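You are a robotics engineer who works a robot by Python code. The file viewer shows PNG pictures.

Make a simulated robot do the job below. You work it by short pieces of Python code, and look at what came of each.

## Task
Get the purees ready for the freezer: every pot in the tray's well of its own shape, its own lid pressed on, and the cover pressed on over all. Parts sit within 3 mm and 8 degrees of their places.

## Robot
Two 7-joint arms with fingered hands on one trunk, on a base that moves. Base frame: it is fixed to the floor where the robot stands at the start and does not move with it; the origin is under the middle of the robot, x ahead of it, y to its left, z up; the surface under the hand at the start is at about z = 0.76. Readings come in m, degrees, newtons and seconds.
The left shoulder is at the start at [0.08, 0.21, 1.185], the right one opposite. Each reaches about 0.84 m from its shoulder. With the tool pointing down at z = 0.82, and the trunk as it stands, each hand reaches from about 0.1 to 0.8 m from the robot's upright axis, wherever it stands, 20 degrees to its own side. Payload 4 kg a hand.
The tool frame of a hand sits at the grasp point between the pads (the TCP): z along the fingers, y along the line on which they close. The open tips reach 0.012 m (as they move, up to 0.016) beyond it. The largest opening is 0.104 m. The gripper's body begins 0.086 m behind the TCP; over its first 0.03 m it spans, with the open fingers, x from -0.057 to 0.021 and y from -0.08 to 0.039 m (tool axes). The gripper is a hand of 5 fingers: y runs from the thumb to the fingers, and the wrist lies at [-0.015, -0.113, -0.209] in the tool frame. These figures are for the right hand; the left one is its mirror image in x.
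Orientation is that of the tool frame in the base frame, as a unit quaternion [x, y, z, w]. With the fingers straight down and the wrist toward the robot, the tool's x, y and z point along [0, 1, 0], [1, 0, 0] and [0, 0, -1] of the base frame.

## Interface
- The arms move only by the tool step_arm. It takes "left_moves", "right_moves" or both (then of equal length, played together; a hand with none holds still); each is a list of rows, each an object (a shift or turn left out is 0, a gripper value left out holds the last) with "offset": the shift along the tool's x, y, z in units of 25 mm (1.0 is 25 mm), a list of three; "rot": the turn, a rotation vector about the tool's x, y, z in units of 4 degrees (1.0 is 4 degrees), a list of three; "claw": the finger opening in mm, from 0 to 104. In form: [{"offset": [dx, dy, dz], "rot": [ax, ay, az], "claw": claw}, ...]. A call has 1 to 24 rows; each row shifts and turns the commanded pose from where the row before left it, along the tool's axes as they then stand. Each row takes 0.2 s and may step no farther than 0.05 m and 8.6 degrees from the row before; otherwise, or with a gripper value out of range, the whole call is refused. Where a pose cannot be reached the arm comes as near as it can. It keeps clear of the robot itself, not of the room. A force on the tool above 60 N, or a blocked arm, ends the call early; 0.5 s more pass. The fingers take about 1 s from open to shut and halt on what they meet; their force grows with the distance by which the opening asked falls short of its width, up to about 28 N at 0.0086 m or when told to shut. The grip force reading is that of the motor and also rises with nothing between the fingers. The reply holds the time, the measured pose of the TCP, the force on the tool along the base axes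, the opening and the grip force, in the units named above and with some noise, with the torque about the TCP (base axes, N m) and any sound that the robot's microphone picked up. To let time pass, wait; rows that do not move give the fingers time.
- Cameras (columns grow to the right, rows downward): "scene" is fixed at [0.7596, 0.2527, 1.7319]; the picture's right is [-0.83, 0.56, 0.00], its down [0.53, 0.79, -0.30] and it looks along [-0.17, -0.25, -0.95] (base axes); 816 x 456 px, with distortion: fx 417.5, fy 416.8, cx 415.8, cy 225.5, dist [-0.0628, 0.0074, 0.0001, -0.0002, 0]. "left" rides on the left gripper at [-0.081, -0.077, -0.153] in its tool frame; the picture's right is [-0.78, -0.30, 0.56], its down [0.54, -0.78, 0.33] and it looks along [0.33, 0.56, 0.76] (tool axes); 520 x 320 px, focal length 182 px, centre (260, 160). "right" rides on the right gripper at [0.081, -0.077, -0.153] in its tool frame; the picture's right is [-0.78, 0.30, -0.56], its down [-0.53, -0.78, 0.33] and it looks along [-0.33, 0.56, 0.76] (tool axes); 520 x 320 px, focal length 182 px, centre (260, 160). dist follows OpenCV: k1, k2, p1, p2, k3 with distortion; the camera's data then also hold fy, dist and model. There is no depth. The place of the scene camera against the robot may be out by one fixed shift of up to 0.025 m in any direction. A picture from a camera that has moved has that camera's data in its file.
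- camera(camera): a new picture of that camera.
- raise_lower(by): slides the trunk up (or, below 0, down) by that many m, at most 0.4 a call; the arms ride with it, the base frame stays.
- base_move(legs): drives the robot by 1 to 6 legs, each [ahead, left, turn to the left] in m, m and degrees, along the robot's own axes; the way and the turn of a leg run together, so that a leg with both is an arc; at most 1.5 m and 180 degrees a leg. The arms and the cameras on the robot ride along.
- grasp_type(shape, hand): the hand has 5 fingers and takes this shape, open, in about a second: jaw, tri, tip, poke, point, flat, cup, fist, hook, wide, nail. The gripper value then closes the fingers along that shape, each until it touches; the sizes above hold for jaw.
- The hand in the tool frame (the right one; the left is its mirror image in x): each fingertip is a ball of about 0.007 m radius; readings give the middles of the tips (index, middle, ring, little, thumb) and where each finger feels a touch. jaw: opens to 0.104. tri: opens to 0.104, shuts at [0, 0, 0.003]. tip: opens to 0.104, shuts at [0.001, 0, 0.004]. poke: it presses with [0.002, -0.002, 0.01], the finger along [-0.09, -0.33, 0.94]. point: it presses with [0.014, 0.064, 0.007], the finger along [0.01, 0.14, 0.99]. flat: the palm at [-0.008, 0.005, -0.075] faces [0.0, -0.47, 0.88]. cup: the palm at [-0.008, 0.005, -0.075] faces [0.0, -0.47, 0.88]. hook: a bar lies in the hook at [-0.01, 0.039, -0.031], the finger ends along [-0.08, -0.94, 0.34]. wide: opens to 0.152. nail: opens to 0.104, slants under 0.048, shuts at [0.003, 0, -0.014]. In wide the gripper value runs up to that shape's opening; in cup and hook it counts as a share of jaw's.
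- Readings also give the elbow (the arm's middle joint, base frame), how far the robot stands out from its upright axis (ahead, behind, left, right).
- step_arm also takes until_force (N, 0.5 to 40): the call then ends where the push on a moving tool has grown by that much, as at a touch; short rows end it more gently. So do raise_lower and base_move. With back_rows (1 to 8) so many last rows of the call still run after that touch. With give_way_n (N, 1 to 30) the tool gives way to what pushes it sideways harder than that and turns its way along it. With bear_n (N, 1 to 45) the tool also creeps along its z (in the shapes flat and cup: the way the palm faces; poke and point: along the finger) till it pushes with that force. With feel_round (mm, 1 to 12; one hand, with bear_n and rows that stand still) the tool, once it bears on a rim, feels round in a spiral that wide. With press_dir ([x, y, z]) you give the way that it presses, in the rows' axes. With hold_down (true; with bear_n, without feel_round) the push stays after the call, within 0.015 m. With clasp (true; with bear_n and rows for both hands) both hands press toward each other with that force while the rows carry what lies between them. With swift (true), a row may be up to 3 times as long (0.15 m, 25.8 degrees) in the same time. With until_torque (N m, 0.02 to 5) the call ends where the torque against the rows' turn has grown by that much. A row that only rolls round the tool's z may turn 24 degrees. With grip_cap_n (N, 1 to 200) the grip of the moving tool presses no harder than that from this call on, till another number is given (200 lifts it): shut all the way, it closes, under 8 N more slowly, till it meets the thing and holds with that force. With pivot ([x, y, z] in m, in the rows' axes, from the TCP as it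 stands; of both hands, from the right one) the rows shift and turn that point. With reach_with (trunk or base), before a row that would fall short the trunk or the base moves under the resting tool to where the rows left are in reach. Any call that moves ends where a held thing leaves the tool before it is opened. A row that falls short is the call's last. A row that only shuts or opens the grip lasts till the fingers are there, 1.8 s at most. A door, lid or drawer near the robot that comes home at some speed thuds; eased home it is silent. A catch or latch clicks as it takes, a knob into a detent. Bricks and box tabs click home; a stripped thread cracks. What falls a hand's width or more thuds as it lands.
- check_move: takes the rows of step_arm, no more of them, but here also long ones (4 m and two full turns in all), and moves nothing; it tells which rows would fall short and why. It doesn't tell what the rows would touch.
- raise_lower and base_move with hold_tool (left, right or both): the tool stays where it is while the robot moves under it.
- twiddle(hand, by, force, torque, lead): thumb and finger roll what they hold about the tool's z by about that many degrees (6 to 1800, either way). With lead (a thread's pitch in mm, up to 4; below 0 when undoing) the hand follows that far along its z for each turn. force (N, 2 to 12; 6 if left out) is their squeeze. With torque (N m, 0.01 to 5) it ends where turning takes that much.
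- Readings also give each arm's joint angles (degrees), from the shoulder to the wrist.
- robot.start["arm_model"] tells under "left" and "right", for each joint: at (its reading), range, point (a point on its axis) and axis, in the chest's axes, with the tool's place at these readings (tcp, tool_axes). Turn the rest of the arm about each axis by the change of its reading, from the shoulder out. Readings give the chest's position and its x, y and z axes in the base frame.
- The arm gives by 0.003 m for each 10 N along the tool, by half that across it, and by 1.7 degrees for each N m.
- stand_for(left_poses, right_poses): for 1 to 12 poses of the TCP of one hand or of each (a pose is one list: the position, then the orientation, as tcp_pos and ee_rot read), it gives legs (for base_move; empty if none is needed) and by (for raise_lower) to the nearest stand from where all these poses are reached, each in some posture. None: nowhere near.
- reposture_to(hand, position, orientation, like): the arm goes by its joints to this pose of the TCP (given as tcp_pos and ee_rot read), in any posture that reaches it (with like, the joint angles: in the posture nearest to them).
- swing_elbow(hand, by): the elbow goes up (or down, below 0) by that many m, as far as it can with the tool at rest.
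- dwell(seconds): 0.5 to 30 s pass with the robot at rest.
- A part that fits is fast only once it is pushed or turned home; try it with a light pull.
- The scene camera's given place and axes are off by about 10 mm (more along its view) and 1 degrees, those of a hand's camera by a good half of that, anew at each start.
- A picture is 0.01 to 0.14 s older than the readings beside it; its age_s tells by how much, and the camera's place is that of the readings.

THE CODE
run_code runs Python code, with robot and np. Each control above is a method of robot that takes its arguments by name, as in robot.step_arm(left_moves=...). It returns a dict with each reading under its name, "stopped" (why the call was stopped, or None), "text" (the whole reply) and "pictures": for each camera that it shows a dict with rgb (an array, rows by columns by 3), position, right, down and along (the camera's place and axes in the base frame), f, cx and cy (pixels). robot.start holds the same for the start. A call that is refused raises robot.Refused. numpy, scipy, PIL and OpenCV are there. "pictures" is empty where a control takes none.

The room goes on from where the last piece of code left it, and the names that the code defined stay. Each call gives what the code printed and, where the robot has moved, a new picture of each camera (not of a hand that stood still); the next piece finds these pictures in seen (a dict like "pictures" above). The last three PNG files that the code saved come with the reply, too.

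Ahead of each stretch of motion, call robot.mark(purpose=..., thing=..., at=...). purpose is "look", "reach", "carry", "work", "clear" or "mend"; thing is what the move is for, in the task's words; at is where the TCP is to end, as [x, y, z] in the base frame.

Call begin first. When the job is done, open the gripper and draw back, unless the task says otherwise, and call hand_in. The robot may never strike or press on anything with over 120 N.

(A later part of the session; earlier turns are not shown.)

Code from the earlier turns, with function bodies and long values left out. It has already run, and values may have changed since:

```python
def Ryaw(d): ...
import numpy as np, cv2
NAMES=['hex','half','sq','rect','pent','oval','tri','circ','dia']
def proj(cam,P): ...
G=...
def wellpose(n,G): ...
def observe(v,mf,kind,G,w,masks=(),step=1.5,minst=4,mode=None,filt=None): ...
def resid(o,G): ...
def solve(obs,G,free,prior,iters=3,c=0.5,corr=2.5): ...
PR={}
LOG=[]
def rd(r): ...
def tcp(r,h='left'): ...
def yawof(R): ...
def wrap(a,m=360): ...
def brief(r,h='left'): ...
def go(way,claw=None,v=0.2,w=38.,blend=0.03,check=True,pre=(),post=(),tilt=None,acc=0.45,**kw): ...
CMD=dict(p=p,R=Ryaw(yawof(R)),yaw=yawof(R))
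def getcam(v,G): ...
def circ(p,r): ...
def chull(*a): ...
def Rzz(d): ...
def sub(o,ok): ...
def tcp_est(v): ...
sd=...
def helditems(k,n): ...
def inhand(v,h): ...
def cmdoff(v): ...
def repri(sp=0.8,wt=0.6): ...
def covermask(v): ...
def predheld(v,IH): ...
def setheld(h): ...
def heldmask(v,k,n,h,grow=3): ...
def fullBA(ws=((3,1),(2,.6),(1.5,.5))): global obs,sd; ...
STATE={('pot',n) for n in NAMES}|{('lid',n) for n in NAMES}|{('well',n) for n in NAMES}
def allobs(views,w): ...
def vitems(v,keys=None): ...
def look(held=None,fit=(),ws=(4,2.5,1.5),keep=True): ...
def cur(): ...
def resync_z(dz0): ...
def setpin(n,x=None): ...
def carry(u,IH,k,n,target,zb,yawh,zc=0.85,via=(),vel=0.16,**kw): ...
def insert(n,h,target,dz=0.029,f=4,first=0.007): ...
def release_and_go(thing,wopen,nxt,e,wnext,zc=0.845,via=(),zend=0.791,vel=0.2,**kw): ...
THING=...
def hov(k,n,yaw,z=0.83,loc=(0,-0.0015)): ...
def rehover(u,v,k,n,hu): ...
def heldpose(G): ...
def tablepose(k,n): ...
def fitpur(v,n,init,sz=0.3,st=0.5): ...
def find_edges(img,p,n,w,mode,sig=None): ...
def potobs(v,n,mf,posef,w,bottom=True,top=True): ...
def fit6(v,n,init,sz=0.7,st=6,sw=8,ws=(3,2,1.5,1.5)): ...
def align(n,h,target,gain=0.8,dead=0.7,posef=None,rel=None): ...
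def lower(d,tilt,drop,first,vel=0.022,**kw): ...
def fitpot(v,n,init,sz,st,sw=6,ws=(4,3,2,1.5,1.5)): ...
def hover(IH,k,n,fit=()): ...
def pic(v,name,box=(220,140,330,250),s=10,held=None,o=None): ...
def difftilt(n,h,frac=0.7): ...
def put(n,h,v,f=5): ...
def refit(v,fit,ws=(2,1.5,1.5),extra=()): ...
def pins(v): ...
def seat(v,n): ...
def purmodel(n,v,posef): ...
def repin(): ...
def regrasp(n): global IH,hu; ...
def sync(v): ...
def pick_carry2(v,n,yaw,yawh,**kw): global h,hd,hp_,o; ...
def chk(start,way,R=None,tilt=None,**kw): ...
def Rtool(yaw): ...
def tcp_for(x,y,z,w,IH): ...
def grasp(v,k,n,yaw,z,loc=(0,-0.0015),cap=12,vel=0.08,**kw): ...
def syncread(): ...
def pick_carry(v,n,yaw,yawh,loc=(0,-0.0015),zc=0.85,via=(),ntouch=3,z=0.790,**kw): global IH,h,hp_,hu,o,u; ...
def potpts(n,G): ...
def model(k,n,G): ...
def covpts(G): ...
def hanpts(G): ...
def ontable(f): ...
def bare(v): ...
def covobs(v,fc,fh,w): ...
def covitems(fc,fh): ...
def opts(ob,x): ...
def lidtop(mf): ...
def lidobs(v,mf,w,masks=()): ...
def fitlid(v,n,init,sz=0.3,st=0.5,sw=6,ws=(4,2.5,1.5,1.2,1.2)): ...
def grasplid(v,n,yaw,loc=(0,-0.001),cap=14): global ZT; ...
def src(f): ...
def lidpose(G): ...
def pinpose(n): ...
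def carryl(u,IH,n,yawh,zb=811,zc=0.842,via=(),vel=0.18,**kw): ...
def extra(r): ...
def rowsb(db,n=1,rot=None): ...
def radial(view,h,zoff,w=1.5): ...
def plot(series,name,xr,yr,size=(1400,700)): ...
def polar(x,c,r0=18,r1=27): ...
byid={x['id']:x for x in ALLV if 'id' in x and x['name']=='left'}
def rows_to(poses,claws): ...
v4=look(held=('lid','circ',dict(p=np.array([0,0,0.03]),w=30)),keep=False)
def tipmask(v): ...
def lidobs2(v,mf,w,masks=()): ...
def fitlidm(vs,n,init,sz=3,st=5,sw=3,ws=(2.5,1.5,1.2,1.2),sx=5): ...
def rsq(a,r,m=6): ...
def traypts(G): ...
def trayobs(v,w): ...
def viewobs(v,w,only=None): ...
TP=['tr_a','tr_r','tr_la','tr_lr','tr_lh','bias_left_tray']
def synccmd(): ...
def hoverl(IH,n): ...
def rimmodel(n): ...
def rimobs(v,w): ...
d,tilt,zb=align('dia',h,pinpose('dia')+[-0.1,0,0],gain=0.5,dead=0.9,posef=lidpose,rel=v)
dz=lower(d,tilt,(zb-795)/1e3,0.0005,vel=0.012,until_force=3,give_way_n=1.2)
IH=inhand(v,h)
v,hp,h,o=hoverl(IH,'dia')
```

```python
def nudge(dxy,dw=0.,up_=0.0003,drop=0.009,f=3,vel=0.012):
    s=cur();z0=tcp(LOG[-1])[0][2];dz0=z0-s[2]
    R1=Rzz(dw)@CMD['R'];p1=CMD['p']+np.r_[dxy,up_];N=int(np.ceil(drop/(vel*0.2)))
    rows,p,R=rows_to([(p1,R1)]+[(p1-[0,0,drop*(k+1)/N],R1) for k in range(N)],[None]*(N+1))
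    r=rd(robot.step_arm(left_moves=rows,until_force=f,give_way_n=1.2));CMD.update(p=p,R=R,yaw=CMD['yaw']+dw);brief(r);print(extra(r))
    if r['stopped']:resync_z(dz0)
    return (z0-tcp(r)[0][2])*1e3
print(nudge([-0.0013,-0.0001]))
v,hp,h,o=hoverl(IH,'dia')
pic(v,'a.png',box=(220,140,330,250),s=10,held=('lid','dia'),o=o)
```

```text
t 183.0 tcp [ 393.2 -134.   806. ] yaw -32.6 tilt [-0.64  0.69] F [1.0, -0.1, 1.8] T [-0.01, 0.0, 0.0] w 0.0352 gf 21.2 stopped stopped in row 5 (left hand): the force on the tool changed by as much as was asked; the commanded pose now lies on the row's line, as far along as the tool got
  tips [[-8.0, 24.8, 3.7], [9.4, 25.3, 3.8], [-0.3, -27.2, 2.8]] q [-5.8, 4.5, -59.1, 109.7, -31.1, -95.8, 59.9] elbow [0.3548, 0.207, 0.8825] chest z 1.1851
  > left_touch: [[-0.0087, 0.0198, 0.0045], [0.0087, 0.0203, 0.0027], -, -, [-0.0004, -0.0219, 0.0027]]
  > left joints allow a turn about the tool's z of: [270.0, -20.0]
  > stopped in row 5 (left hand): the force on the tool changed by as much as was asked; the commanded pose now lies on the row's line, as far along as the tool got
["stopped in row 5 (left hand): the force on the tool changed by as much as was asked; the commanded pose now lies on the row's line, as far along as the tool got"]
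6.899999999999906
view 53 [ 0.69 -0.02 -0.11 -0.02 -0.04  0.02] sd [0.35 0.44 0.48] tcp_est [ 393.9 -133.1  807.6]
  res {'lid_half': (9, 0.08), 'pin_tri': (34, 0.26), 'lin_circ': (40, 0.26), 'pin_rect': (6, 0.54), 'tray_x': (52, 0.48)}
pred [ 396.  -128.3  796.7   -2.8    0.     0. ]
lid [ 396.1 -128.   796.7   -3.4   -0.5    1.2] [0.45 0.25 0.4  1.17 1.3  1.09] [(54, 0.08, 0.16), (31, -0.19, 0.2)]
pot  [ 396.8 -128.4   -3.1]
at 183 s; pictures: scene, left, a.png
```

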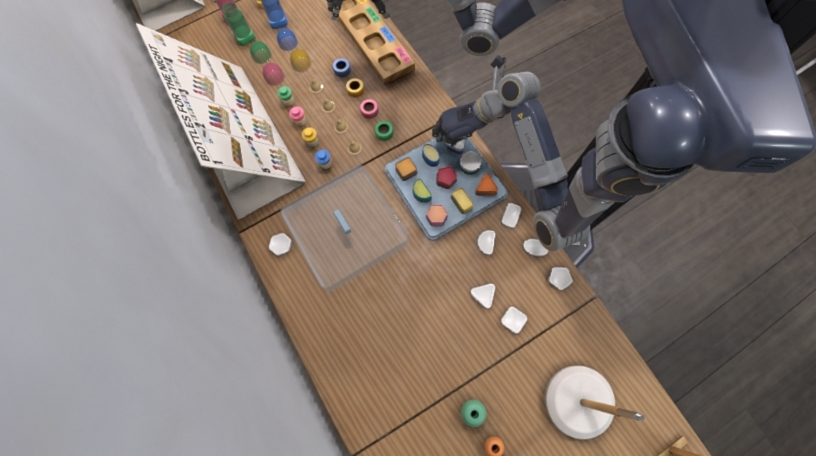

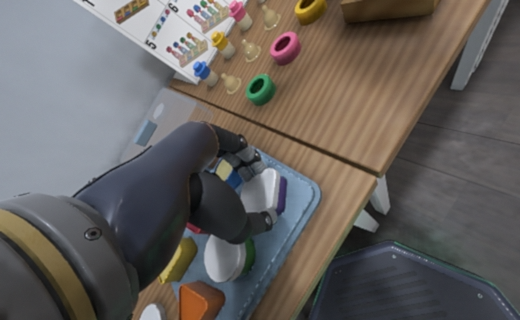

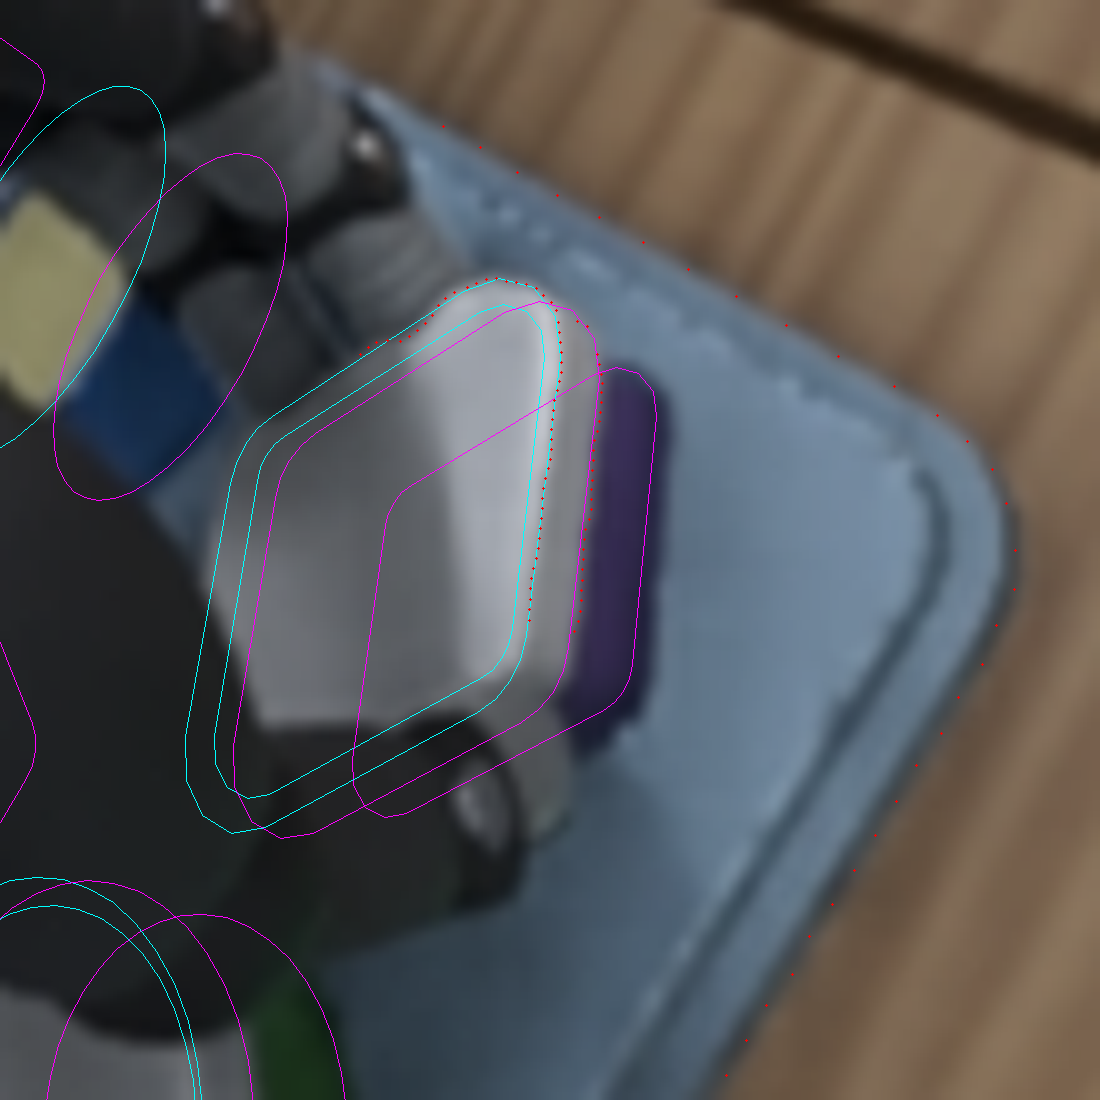

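```python
robot.mark(purpose='work',thing='diamond lid',at=[0.394,-0.133,0.806])
r=rd(robot.step_arm(left_moves=[{}]*4,bear_n=18));brief(r);print(extra(r))
vp=look(held=('lid','dia',IH),keep=False);hp=predheld(vp,IH);print(np.round(hp,1));h2,o=fitlidm([vp],'dia',[396.1,-128,796.5,-3.4,0,0],sz=1,st=3)
pic(vp,'a.png',box=(220,140,330,250),s=10,held=('lid','dia'),o=o)
```

```text
t 183.9 tcp [ 394.1 -134.1  805.1] yaw -32.6 tilt [-1.14  0.42] F [-2.3, -0.3, 16.4] T [0.06, 0.06, 0.04] w 0.0355 gf 21.2 stopped None
  tips [[-9.2, 23.3, 2.9], [9.5, 23.8, 2.7], [-0.3, -28.0, 3.2]] q [-5.4, 3.6, -58.9, 109.4, -31.8, -94.2, 59.6] elbow [0.3528, 0.2081, 0.8867] chest z 1.1859
  > left_mean force: [-1.01, 0.42, 11.69]
  > left_touch: [[-0.0087, 0.0196, 0.0029], [0.009, 0.0201, 0.0041], -, -, [0.0006, -0.023, 0.0024]]
  > left joints allow a turn about the tool's z of: [270.0, -30.0]
  > heard: snap
['heard: snap']
view 54 [-0.65  0.33  0.32 -0.02 -0.04  0.02] sd [0.35 0.41 0.46] tcp_est [ 394.2 -133.6  805.8]
  res {'pin_tri': (24, 0.39), 'lin_circ': (43, 0.29), 'pin_rect': (5, 0.59), 'tray_x': (52, 0.51)}
[ 396.4 -128.9  794.9   -2.8    0.     0. ]
lid [ 395.8 -128.2  796.7   -3.4   -1.9    1.5] [0.77 0.28 0.98 1.49 2.   1.38] [(58, 0.06, 0.17), (34, -0.14, 0.19)]
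at 184 s; pictures: scene, a.png
```

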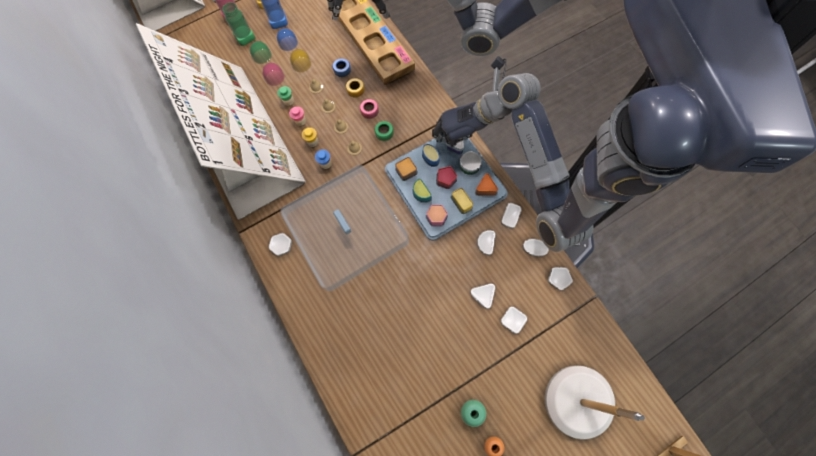

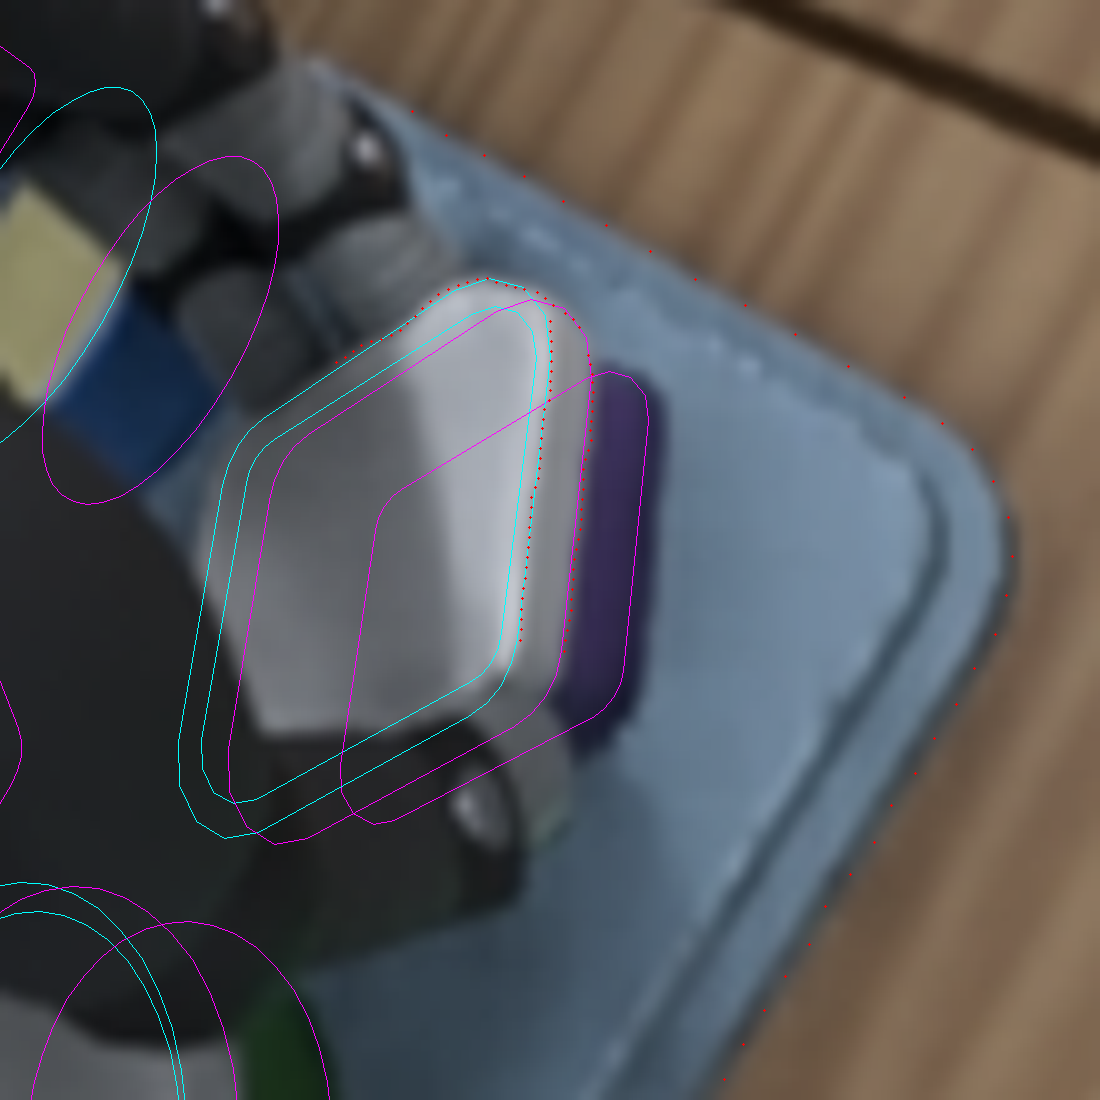

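```python
def setlin(n,h):
    STATE.add(('lin',n))
    for c,x in zip('xyw',(h[0],h[1],h[3])):
        G[f'lin_{n}_{c}']=float(x);PR[f'lin_{n}_{c}']=(float(x),0.8 if c!='w' else 1.5);G[f'pin_{n}_{c}']=float(x)
def letgo(n,wopen,thing=None):
    """ease the push and open; CMD is then the commanded pose"""
    synccmd();z=tcp(LOG[-1])[0][2];up_=max(0,z-CMD['p'][2])
    robot.mark(purpose='clear',thing=thing or THING[n]+' lid',at=[float(CMD['p'][0]),float(CMD['p'][1]),0.85])
    rows,p,R=rows_to([(CMD['p']+[0,0,up_],CMD['R'])],[wopen]);rows.append({'claw':wopen})
    r=rd(robot.step_arm(left_moves=rows));CMD['p']=p;brief(r);print(extra(r))
setlin('dia',[396.0,-128.1,0,-3.4])
letgo('dia',46)
s=cur();TILT=[0,0,0]
r=go([s+[0,0,0.025,0],[0.45,-0.125,0.865,-48]],v=0.2,blend=0.025,tilt=TILT,claw=46)
robot.mark(purpose='reach',thing='hexagonal lid',at=[0.898,-0.143,0.7725])
r=rd(robot.base_move(legs=[[0,0,-19.7]],hold_tool='left'));brief(r);print(extra(r),r['robot x, y, heading']);syncread()
```

```text
cmd [ 393.6 -133.4  797.8] was [ 392.7 -133.6  806.5]
t 184.8 tcp [ 393.2 -132.2  805. ] yaw -32.6 tilt [-0.6   0.85] F [-0.3, 0.3, 0.6] T [-0.01, 0.01, 0.01] w 0.0448 gf 0.1 stopped None
  tips [[-8.6, 28.1, 4.4], [9.2, 27.4, 2.8], [0.1, -32.0, 1.9]] q [-5.6, 3.9, -58.9, 109.4, -31.4, -95.0, 59.6] elbow [0.3547, 0.2065, 0.8859] chest z 1.1853
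  > left joints allow a turn about the tool's z of: [270.0, -20.0]
[]
t 186.3 tcp [ 449.1 -123.   866.1] yaw -47.8 tilt [-0.3   0.13] F [0.5, 0.4, 0.1] T [0.0, 0.03, 0.02] w 0.0468 gf 0.0 stopped None
  tips [[-8.6, 29.8, 3.1], [9.3, 29.5, 2.9], [0.1, -31.4, 3.1]] q [4.8, 6.3, -50.7, 121.4, -15.4, -93.5, 29.2] elbow [0.3603, 0.2033, 0.8852] chest z 1.1855
  > left joints allow a turn about the tool's z of: [250.0, -30.0]
  reading-cmd [-0.9  2.   1.1] rows 5
t 189.5 tcp [ 447.7 -126.2  866.7] yaw -48.2 tilt [-0.08  0.21] F [0.4, 0.4, -0.2] T [0.04, -0.02, 0.03] w 0.0468 gf 0.1 stopped None
  tips [[-8.6, 29.8, 3.1], [9.3, 29.5, 2.9], [0.1, -31.4, 3.1]] q [13.2, -15.3, -37.3, 134.6, -25.3, -87.3, 20.4] elbow [0.3068, 0.2052, 0.9009] chest z 1.1859
[] [0.1471, 0.0769, -54.9]
at 189 s; pictures: scene, right, left
```

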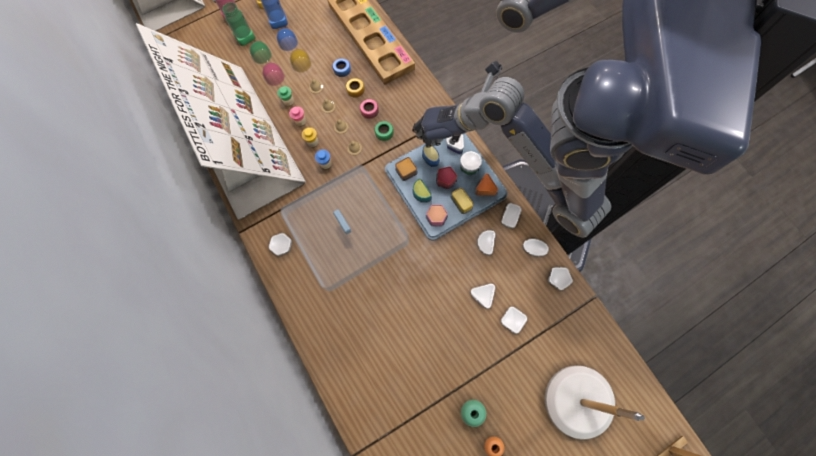

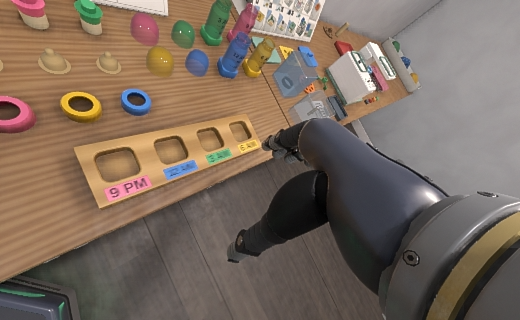

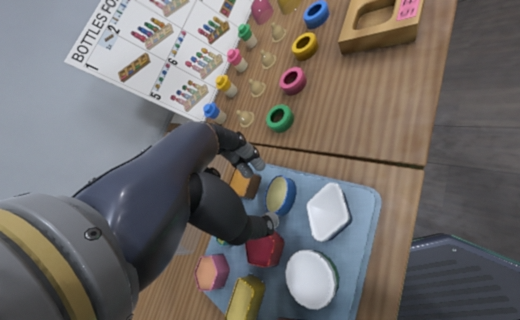

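```python
vk=look(keep=True)
free_=[f"v{vk['id']}_{i}" for i in range(6)]+[f'pin_hex_{c}' for c in 'xyw']+[f'lin_{n}_{c}' for n in('circ','dia') for c in 'xyw']+['zl']
for w in (2,1.5,1.5):ob=viewobs(vk,w);s=solve(ob,G,free_,PR,iters=2)
vk['obs']=ob;print({k:(round(G[k],1),round(s[k],2)) for k in free_})
print({o['key']:(len(o['q']),round(float(np.median(resid(o,G))),2),round(float(np.median(np.abs(resid(o,G)))),2)) for o in ob})
pic(vk,'a.png',box=(180,150,400,320),s=6)
synccmd();s=cur();print(s,[G[f'lid_hex_{c}'] for c in 'xyw'])
yh=G['lid_hex_w']-90;e=hov('lid','hex',yh,z=0.794,loc=(0,-0.001));print(e)
way=[[0.62,-0.13,0.875,-55],[0.80,-0.14,0.868,-66],[e[0],e[1],0.845,e[3]],e]
Q=chk(s,way,tilt=TILT,v=0.2,blend=0.025)
```

```text
view 55 [-0.14 -0.58 -0.66  0.02 -0.07 -0.07] sd [0.32 0.33 0.34] tcp_est [ 448.5 -125.3  866.6]
  res {'pin_oval': (73, 0.15), 'pin_hex': (56, 0.15), 'pin_pent': (33, 0.62), 'lin_dia': (61, 0.17), 'lin_circ': (72, 0.72), 'pin_rect': (40, 0.31), 'tray_x': (70, 0.38)}
{'v55_0': (np.float64(-0.2), 0.34), 'v55_1': (np.float64(-0.7), 0.35), 'v55_2': (np.float64(-0.0), 0.4), 'v55_3': (np.float64(0.0), 0.07), 'v55_4': (np.float64(-0.1), 0.07), 'v55_5': (np.float64(-0.0), 0.06), 'pin_hex_x': (np.float64(544.9), 0.61), 'pin_hex_y': (np.float64(9.6), 0.59), 'pin_hex_w': (np.float64(-2.3), 1.86), 'lin_circ_x': (np.float64(398.5), 0.32), 'lin_circ_y': (np.float64(-56.5), 0.36), 'lin_circ_w': (np.float64(0.0), 0.1), 'lin_dia_x': (np.float64(396.2), 0.34), 'lin_dia_y': (np.float64(-128.4), 0.3), 'lin_dia_w': (np.float64(-3.1), 0.79), 'zl': (np.float64(37.0), 0.67)}
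{('pin', 'oval'): (72, 0.1, 0.15), ('pin', 'hex'): (56, 0.01, 0.1), ('pin', 'pent'): (34, 0.18, 0.54), ('lin', 'dia'): (62, 0.06, 0.12), ('lin', 'circ'): (73, 0.01, 0.13), ('pin', 'rect'): (40, -0.41, 0.41), ('tray', 'x'): (68, -0.34, 0.34)}
cmd [ 448.1 -125.   866.1] was [ 447.7 -126.2  866.7]
[  0.44808452  -0.12497127   0.86613097 -48.16374292] [np.float64(897.659585139914), np.float64(-144.18751967620844), np.float64(18.594355132522384)]
[  0.89697845  -0.14513532   0.794      -71.40564487]
15 rows; max turn 2.4 every row is in reach
left fingertips at the last pose, as now bent (base frame): [[0.898, -0.175, 0.791], [0.915, -0.17, 0.79], [0.918, -0.13, 0.848], [0.928, -0.126, 0.855], [0.887, -0.116, 0.79]]
at 189 s; pictures: scene, a.png
```

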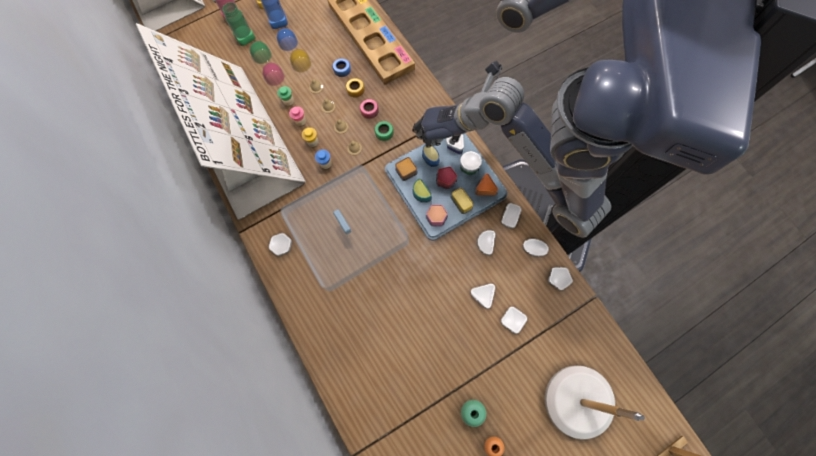

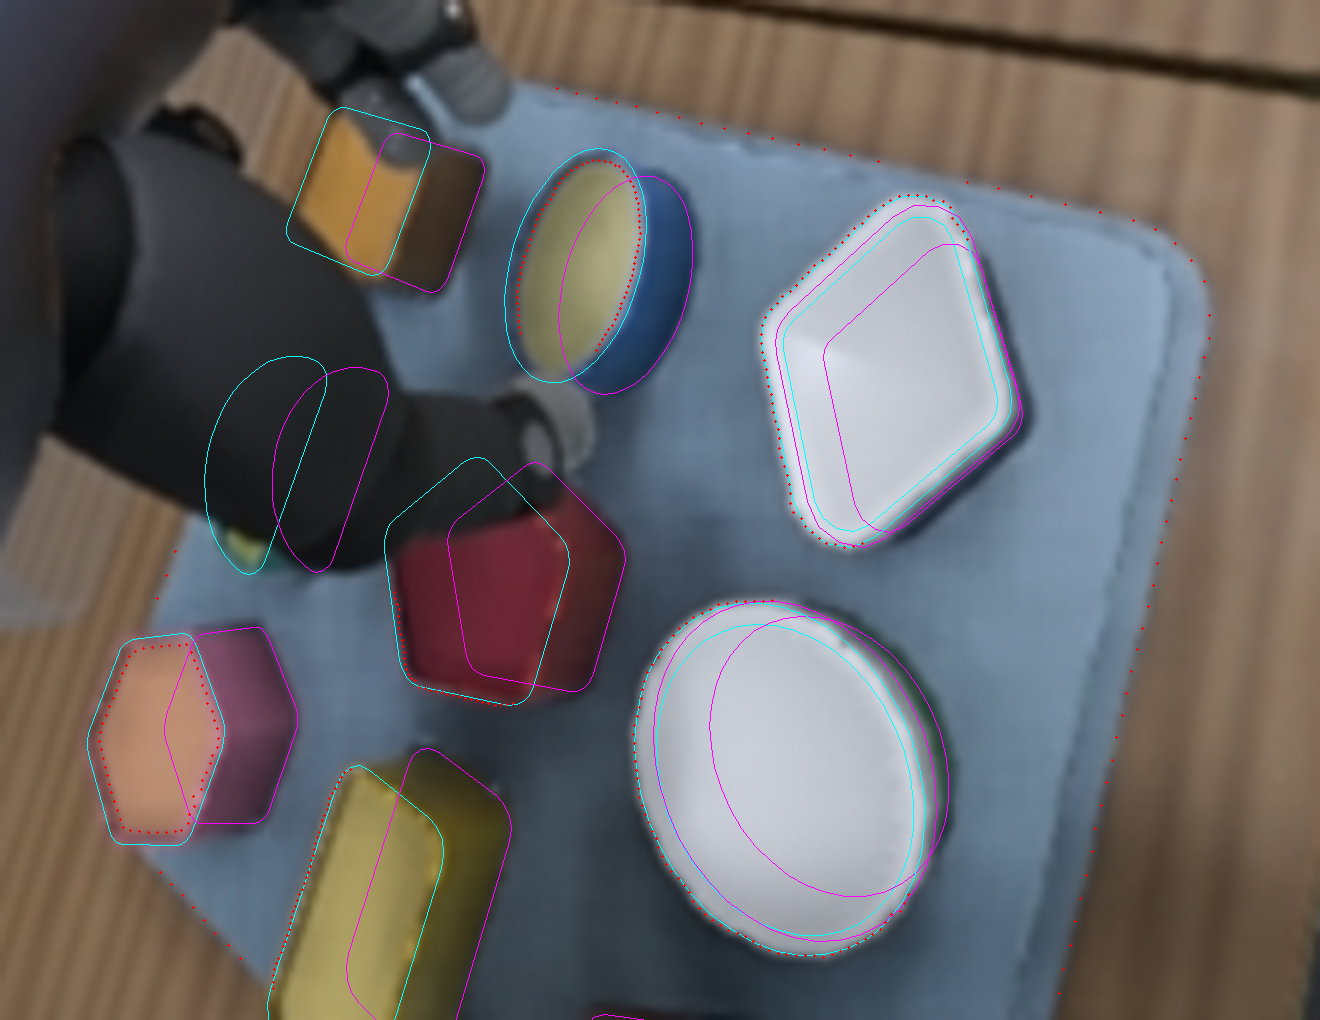

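```python
r=go(way,claw=63,v=0.2,blend=0.025,tilt=TILT)
v=look(fit=[('lid','hex')]);pic(v,'a.png',box=(180,110,360,280),s=6)
```

```text
t 193.4 tcp [ 897.4 -144.8  795.2] yaw -71.5 tilt [-0.09 -0.13] F [-1.0, 1.2, -0.4] T [-0.01, 0.01, 0.02] w 0.0601 gf 0.2 stopped None
  tips [[-9.0, 38.3, 2.4], [9.0, 38.2, 2.4], [-0.2, -39.2, 2.3]] q [39.1, 54.0, -5.7, 34.8, 36.0, -67.1, -59.2] elbow [0.5908, 0.0702, 0.9934] chest z 1.1847
  > left joints allow a turn about the tool's z of: [20.0, -120.0]
  reading-cmd [0.4 0.3 1.2] rows 15
view 56 [-0.71  0.13 -0.79 -0.   -0.    0.  ] sd [0.69 0.71 0.8 ] tcp_est [ 897.3 -145.1  794.6]
  res {'lid_hex': (31, 0.06)}
  fit {'lid_hex_x': (897.7, 0.0, 0.9), 'lid_hex_y': (-144.3, -0.1, 0.8), 'lid_hex_w': (18.3, -0.3, 2.0)}
at 193 s; pictures: scene, left, a.png
```

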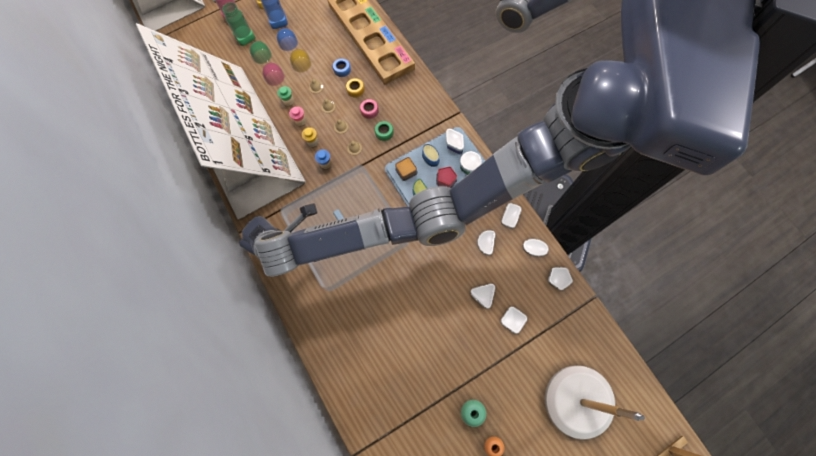

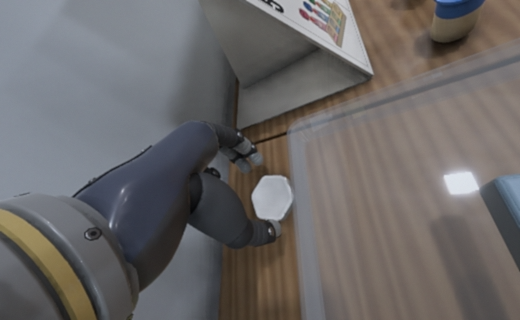

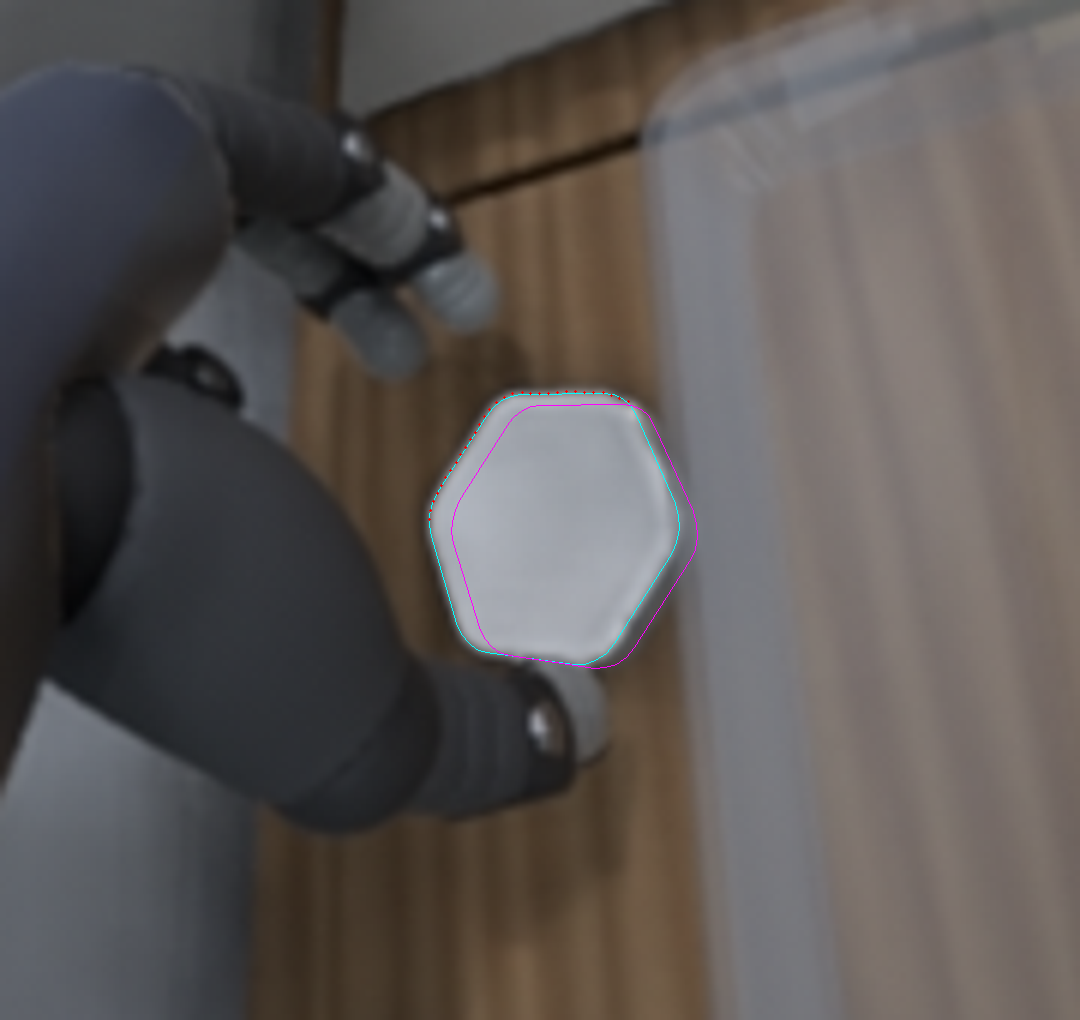

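```python
def grasplid(v,n,yawrel,loc=(0,-0.001),cap=21):
    hl_,_=fitlid(v,n,[G[f'lid_{n}_x'],G[f'lid_{n}_y'],G['zt'],G[f'lid_{n}_w'],0,0],sz=0.5,st=0.3,ws=(2.5,1.5,1.2))
    yaw=CMD['yaw']+wrap(hl_[3]+yawrel-CMD['yaw'])
    ob_=np.array([hl_[0]/1e3,hl_[1]/1e3,0.]);tgt=ob_-Ryaw(yaw)@np.array([loc[0],loc[1],0])
    pe,Re=tcp_est(v);d=np.r_[(tgt-pe)[:2],0,wrap(yaw-yawof(Re))];print('corr',np.round(d*[1e3,1e3,1e3,1],1));assert abs(d[3])<8
    dz=lower(d,TILT,pe[2]-0.7655,0.005,vel=0.025,until_force=2.5)
    tz=np.array(LOG[-1]['left_fingertips'])[[0,1,4],2].max();print('contact z',tcp(LOG[-1])[0][2],'tip z',tz)
    lift=max(0,0.0037-tz)
    r=rd(robot.step_arm(left_moves=[{'offset':[0,0,-lift/0.025],'claw':0},{'claw':0},{'claw':0}],grip_cap_n=cap));brief(r)
    STATE.discard(('lid',n));z=tcp(r)[0][2];ob_[2]=G['zt']/1e3;tgt[2]=z
    IH0=dict(p=Rtool(yaw).T@(ob_-tgt),w=wrap(hl_[3]-yaw))
    u=look(held=('lid',n,IH0),keep=False);p0=predheld(u,IH0);p0[2]=G['zt']
    h,ob=fitlid(u,n,p0,0.4,0.5);IH=inhand(u,h);IH['w']=wrap(IH['w']);print('inhand',np.round(IH['p']*1e3,1),round(IH['w'],1))
    pic(u,'a.png',held=('lid',n),o=ob)
    return u,h,IH
u,hu,IH=grasplid(v,'hex',-90,loc=(0,0.0005))
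```

```text
lid [ 897.5 -144.2  761.5   18.4   -0.1    0. ] [0.26 0.23 0.46 1.15 0.28 0.29] n 93 res 0.12 mean -0.04
corr [ 0.1  1.3  0.  -0.2]
t 195.4 tcp [ 897.  -143.3  772.6] yaw -71.6 tilt [-0.09 -0.13] F [0.6, -0.2, 0.5] T [-0.02, -0.03, 0.0] w 0.0602 gf 0.0 stopped stopped in row 7 (left hand): the force on the tool changed by as much as was asked; the commanded pose now lies on the row's line, as far along as the tool got
  tips [[-9.0, 38.3, 2.4], [9.0, 38.2, 2.4], [-0.2, -39.2, 2.3]] q [38.8, 54.0, -5.1, 30.3, 36.7, -63.6, -62.2] elbow [0.5908, 0.0666, 0.9918] chest z 1.1846
  > left_touch: [-, [0.013, 0.0382, 0.0124], -, -, -]
  > left joints allow a turn about the tool's z of: [10.0, -120.0]
  > stopped in row 7 (left hand): the force on the tool changed by as much as was asked; the commanded pose now lies on the row's line, as far along as the tool got
contact z 0.7726 tip z 0.0024
t 196.5 tcp [ 897.9 -143.3  772.5] yaw -71.6 tilt [-0.09 -0.13] F [-0.2, 0.3, -0.1] T [0.02, 0.02, -0.02] w 0.047 gf 21.3 stopped None
  tips [[-8.2, 30.6, 3.8], [9.0, 31.9, 3.8], [-0.5, -31.2, 3.2]] q [38.8, 54.0, -5.1, 30.5, 36.7, -63.7, -62.0] elbow [0.5908, 0.0666, 0.9918] chest z 1.1847
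  > left_mean force: [-0.04, -0.22, -0.18]
  > left_touch: [[-0.0066, 0.0267, 0.0035], [0.0068, 0.0267, 0.0032], -, -, [0.0006, -0.0257, 0.0032]]
  > left joints allow a turn about the tool's z of: [10.0, -120.0]
view 57 [-0.05  0.42 -0.2   0.    0.    0.  ] sd [0.8 0.8 0.8] tcp_est [ 897.9 -143.2  772.4]
  res {}
lid [ 898.9 -144.4  761.4   15.4    0.1   -0.1] [0.26 0.24 0.39 1.3  0.41 0.45] n 79 res 0.09 mean -0.01
inhand [ 0.6  1.4 11. ] 86.9
at 196 s; pictures: scene, left, a.png
```

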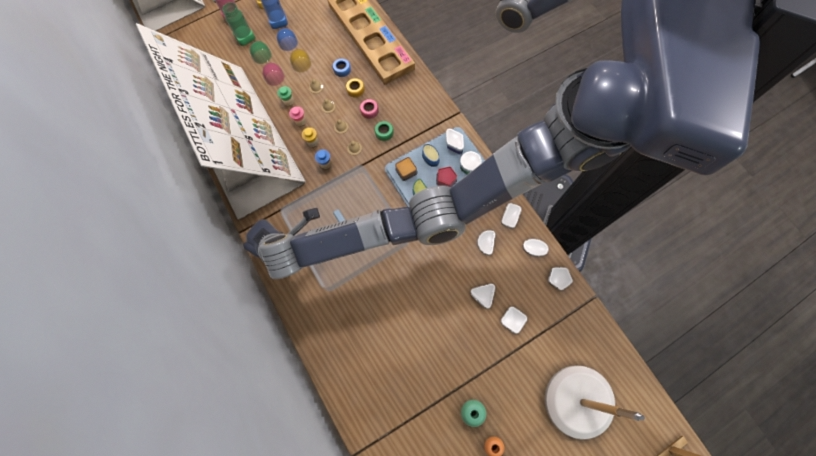

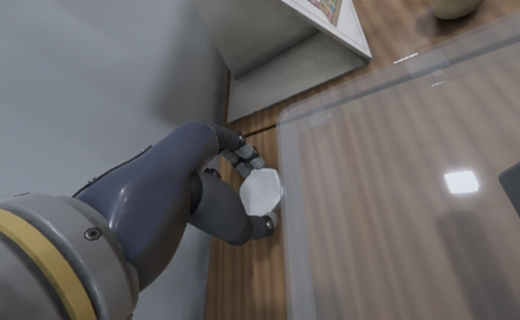

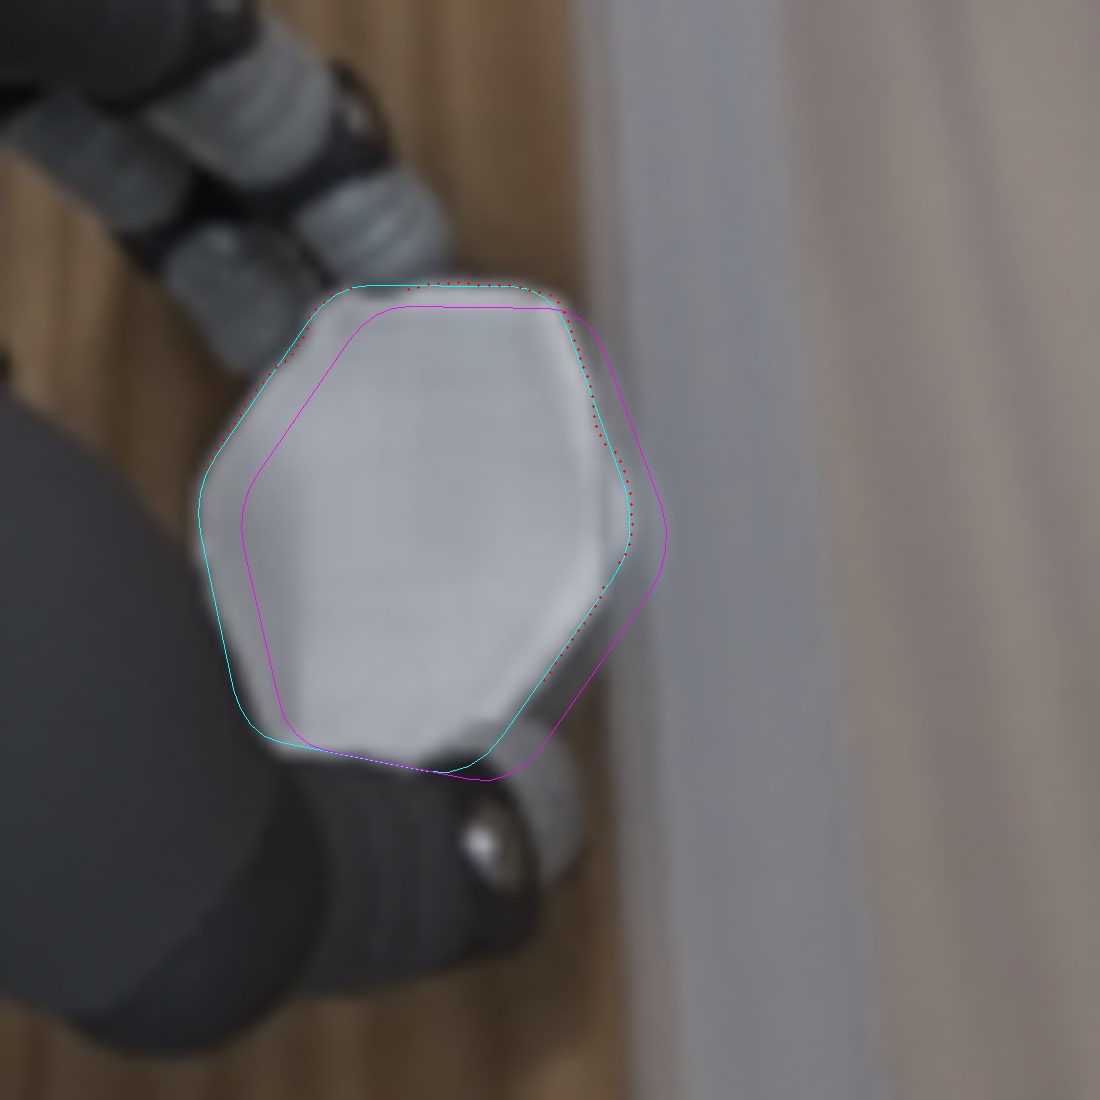

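```python
v,hp,h,o=carryl(u,IH,'hex',-30,zb=810,via=[(0.895,-0.142,0.852,-70),(0.75,-0.076,0.868,-52),(0.60,-0.012,0.852,-35)],vel=0.2)
print({o['key'][1]:(len(o['q']),round(float(np.median(resid(o,G))),2)) for o in rimobs(v,2)})
pic(v,'a.png',box=(190,100,390,280),s=6,held=('lid','hex'),o=o)
```

```text
to [  0.5434   0.0098   0.821  -29.1608]
t 201.0 tcp [542.8  10.2 821. ] yaw -29.2 tilt [0. 0.] F [-0.3, 0.6, 0.1] T [0.0, 0.0, 0.02] w 0.0426 gf 21.2 stopped None
  tips [[-9.1, 29.3, 3.9], [8.8, 30.2, 4.0], [-0.6, -30.9, 2.7]] q [21.2, -36.2, 1.0, 136.9, -1.9, -63.7, 4.1] elbow [0.2058, 0.2389, 0.9563] chest z 1.1856
  > left_touch: [[-0.0066, 0.0257, 0.0043], [0.0063, 0.0274, 0.0041], -, -, [0.0006, -0.0261, 0.0023]]
  > left joints allow a turn about the tool's z of: [80.0, 0.0]
  reading-cmd [-0.6  0.4  0. ] rows 14
view 58 [ 0.5  -0.9   0.49 -0.12 -0.15 -0.12] sd [0.2  0.2  0.15] tcp_est [543.2   8.7 821.2]
  res {'pin_oval': (164, 0.18), 'pin_sq': (50, 0.36), 'pin_pent': (112, 0.17), 'pin_half': (116, 0.16), 'lid_half': (13, 0.86), 'lin_dia': (11, 0.35), 'pin_tri': (34, 1.48), 'lin_circ': (91, 0.35), 'lid_tri': (15, 0.06), 'pin_rect': (97, 0.19), 'tray_x': (72, 0.39)}
pred [544.8   8.5 810.2  57.7   0.    0. ]
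lid [543.7   8.7 810.2  58.5   0.3   0.9] [0.3  0.18 0.39 1.04 0.75 0.83] [(80, 0.09, 0.14), (42, -0.17, 0.17)]
pot  [544.9   9.6  -2.3]
{'oval': (52, -1.13), 'sq': (45, -0.52), 'dia': (10, -1.66), 'hex': (30, -0.38), 'pent': (47, -1.79), 'half': (37, -0.15), 'tri': (61, -1.86), 'rect': (55, -1.38)}
at 201 s; pictures: scene, left, a.png
```

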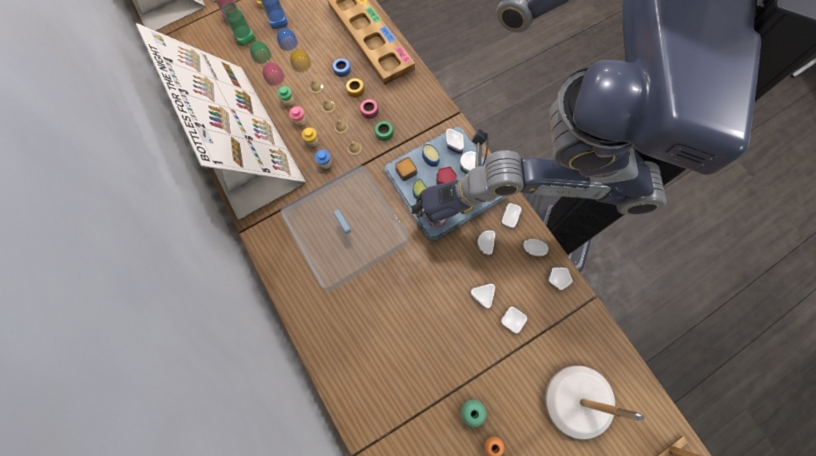

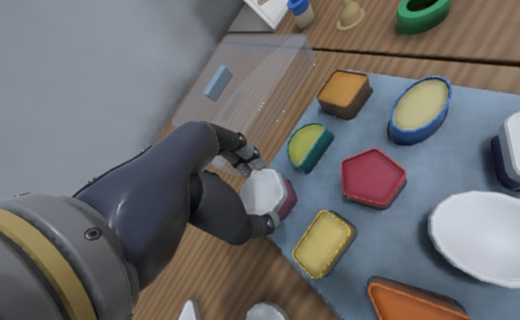

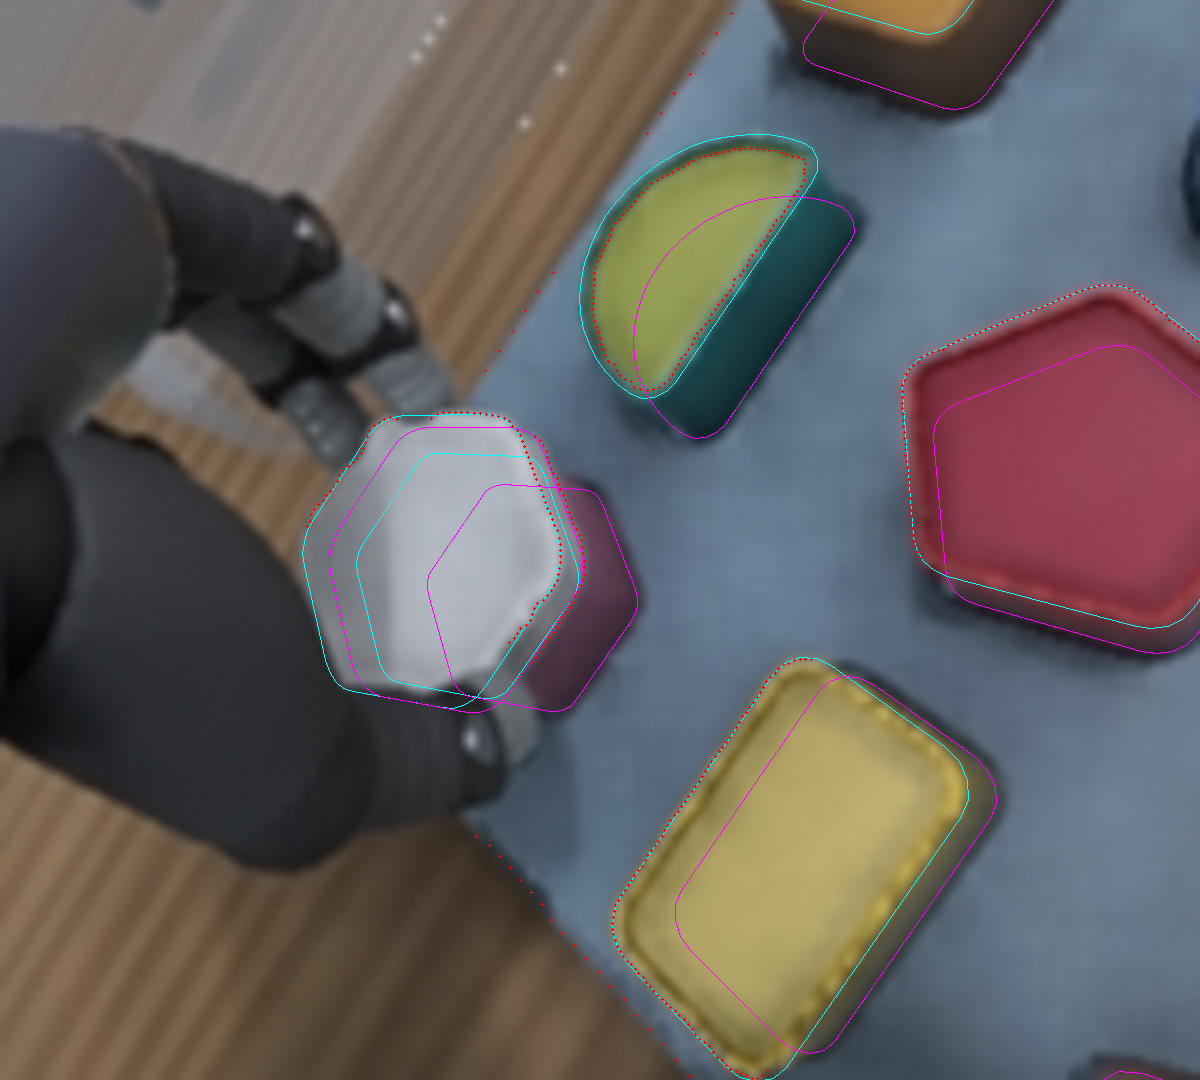

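```python
G0=dict(G)
for c,x in zip('xyw',(398.3,-56.5,0)):PR[f'lin_circ_{c}']=(x,1. if c!='w' else 0.1)
fullBA(ws=((2.5,.8),(1.5,.5)))
print({k:round(float(G[k]),2) for k in TP+['zt','zf','hp','ht','hl','dl','dw','pitch','tx','ty','tyaw','zl']})
for n in NAMES:print(n,np.round(pinpose(n),1),'vs well',np.round(pinpose(n)-wellpose(n,G),1),np.round([sd[f'pin_{n}_{c}'] for c in 'xyw'],2),'was',np.round([G0[f'pin_{n}_{c}'] for c in 'xyw'],1))
v['obs']=viewobs(v,1.5);print({o['key']:(len(o['q']),round(float(np.median(resid(o,G))),2),round(float(np.median(np.abs(resid(o,G)))),2)) for o in v['obs']})
hp=predheld(v,IH);h,o=fitlidm([v],'hex',hp,sz=0.4,st=1.5);print(hp)
pic(v,'a.png',box=(230,60,520,320),s=5,held=('lid','hex'),o=o)
```

```text
{'tr_a': 113.06, 'tr_r': 13.83, 'tr_la': 116.46, 'tr_lr': 16.4, 'tr_lh': 9.54, 'bias_left_tray': 0.1, 'zt': 761.2, 'zf': 5.44, 'hp': 35.82, 'ht': 14.64, 'hl': 8.03, 'dl': 2.9, 'dw': 0.72, 'pitch': 71.89, 'tx': 470.46, 'ty': -59.18, 'tyaw': -2.23, 'zl': 36.78}
hex [545.    9.7  -2.3] vs well [-0.1 -0.2 -0.1] [0.62 0.59 1.86] was [544.9   9.6  -2.3]
half [543.8 -61.8  -1.9] vs well [-0.1  0.3  0.4] [0.23 0.22 0.28] was [544.  -62.   -1.8]
sq [ 539.1 -134.1   -2.8] vs well [-0.4 -0.3 -0.6] [0.27 0.24 0.38] was [ 539.3 -134.2   -2.8]
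rect [472.8  12.8  -1.5] vs well [-0.4  0.2  0.8] [0.21 0.22 0.29] was [472.8  12.8  -1.5]
pent [469.7 -58.8  -1.6] vs well [-0.8  0.5  0.7] [0.21 0.21 0.38] was [469.8 -58.9  -1.5]
oval [ 467.2 -131.1    0.2] vs well [-0.4 -0.2  2.5] [0.21 0.22 0.19] was [ 467.4 -131.2    0.4]
tri [401.7  15.3  -3.6] vs well [ 0.2 -0.2 -1.4] [0.3  0.28 0.51] was [401.4  15.2  -4.4]
circ [398.2 -55.6  -2.2] vs well [-0.5  0.8  0. ] [0.47 0.4  0.1 ] was [398.2 -55.6  -2.2]
dia [ 396.6 -128.4   -3.1] vs well [ 0.8 -0.2 -0.9] [0.22 0.23 0.14] was [ 396.  -128.1   -3.4]
{('pin', 'oval'): (165, -0.04, 0.13), ('pin', 'sq'): (50, -0.19, 0.36), ('pin', 'pent'): (113, -0.08, 0.13), ('pin', 'half'): (116, -0.02, 0.14), ('lid', 'half'): (13, -0.73, 0.73), ('lin', 'dia'): (10, 0.11, 0.34), ('pin', 'tri'): (34, -0.88, 0.88), ('lin', 'circ'): (92, 0.09, 0.3), ('lid', 'tri'): (14, 0.06, 0.11), ('pin', 'rect'): (98, -0.05, 0.1), ('tray', 'x'): (73, 0.38, 0.38)}
lid [543.5   8.8 810.1  58.4   0.4   0.9] [0.3  0.18 0.39 1.05 0.75 0.83] [(80, 0.08, 0.14), (41, -0.17, 0.17)]
[544.68792813   8.58655594 810.05810284  57.65182722   0.           0.        ]
at 201 s; pictures: a.png
```

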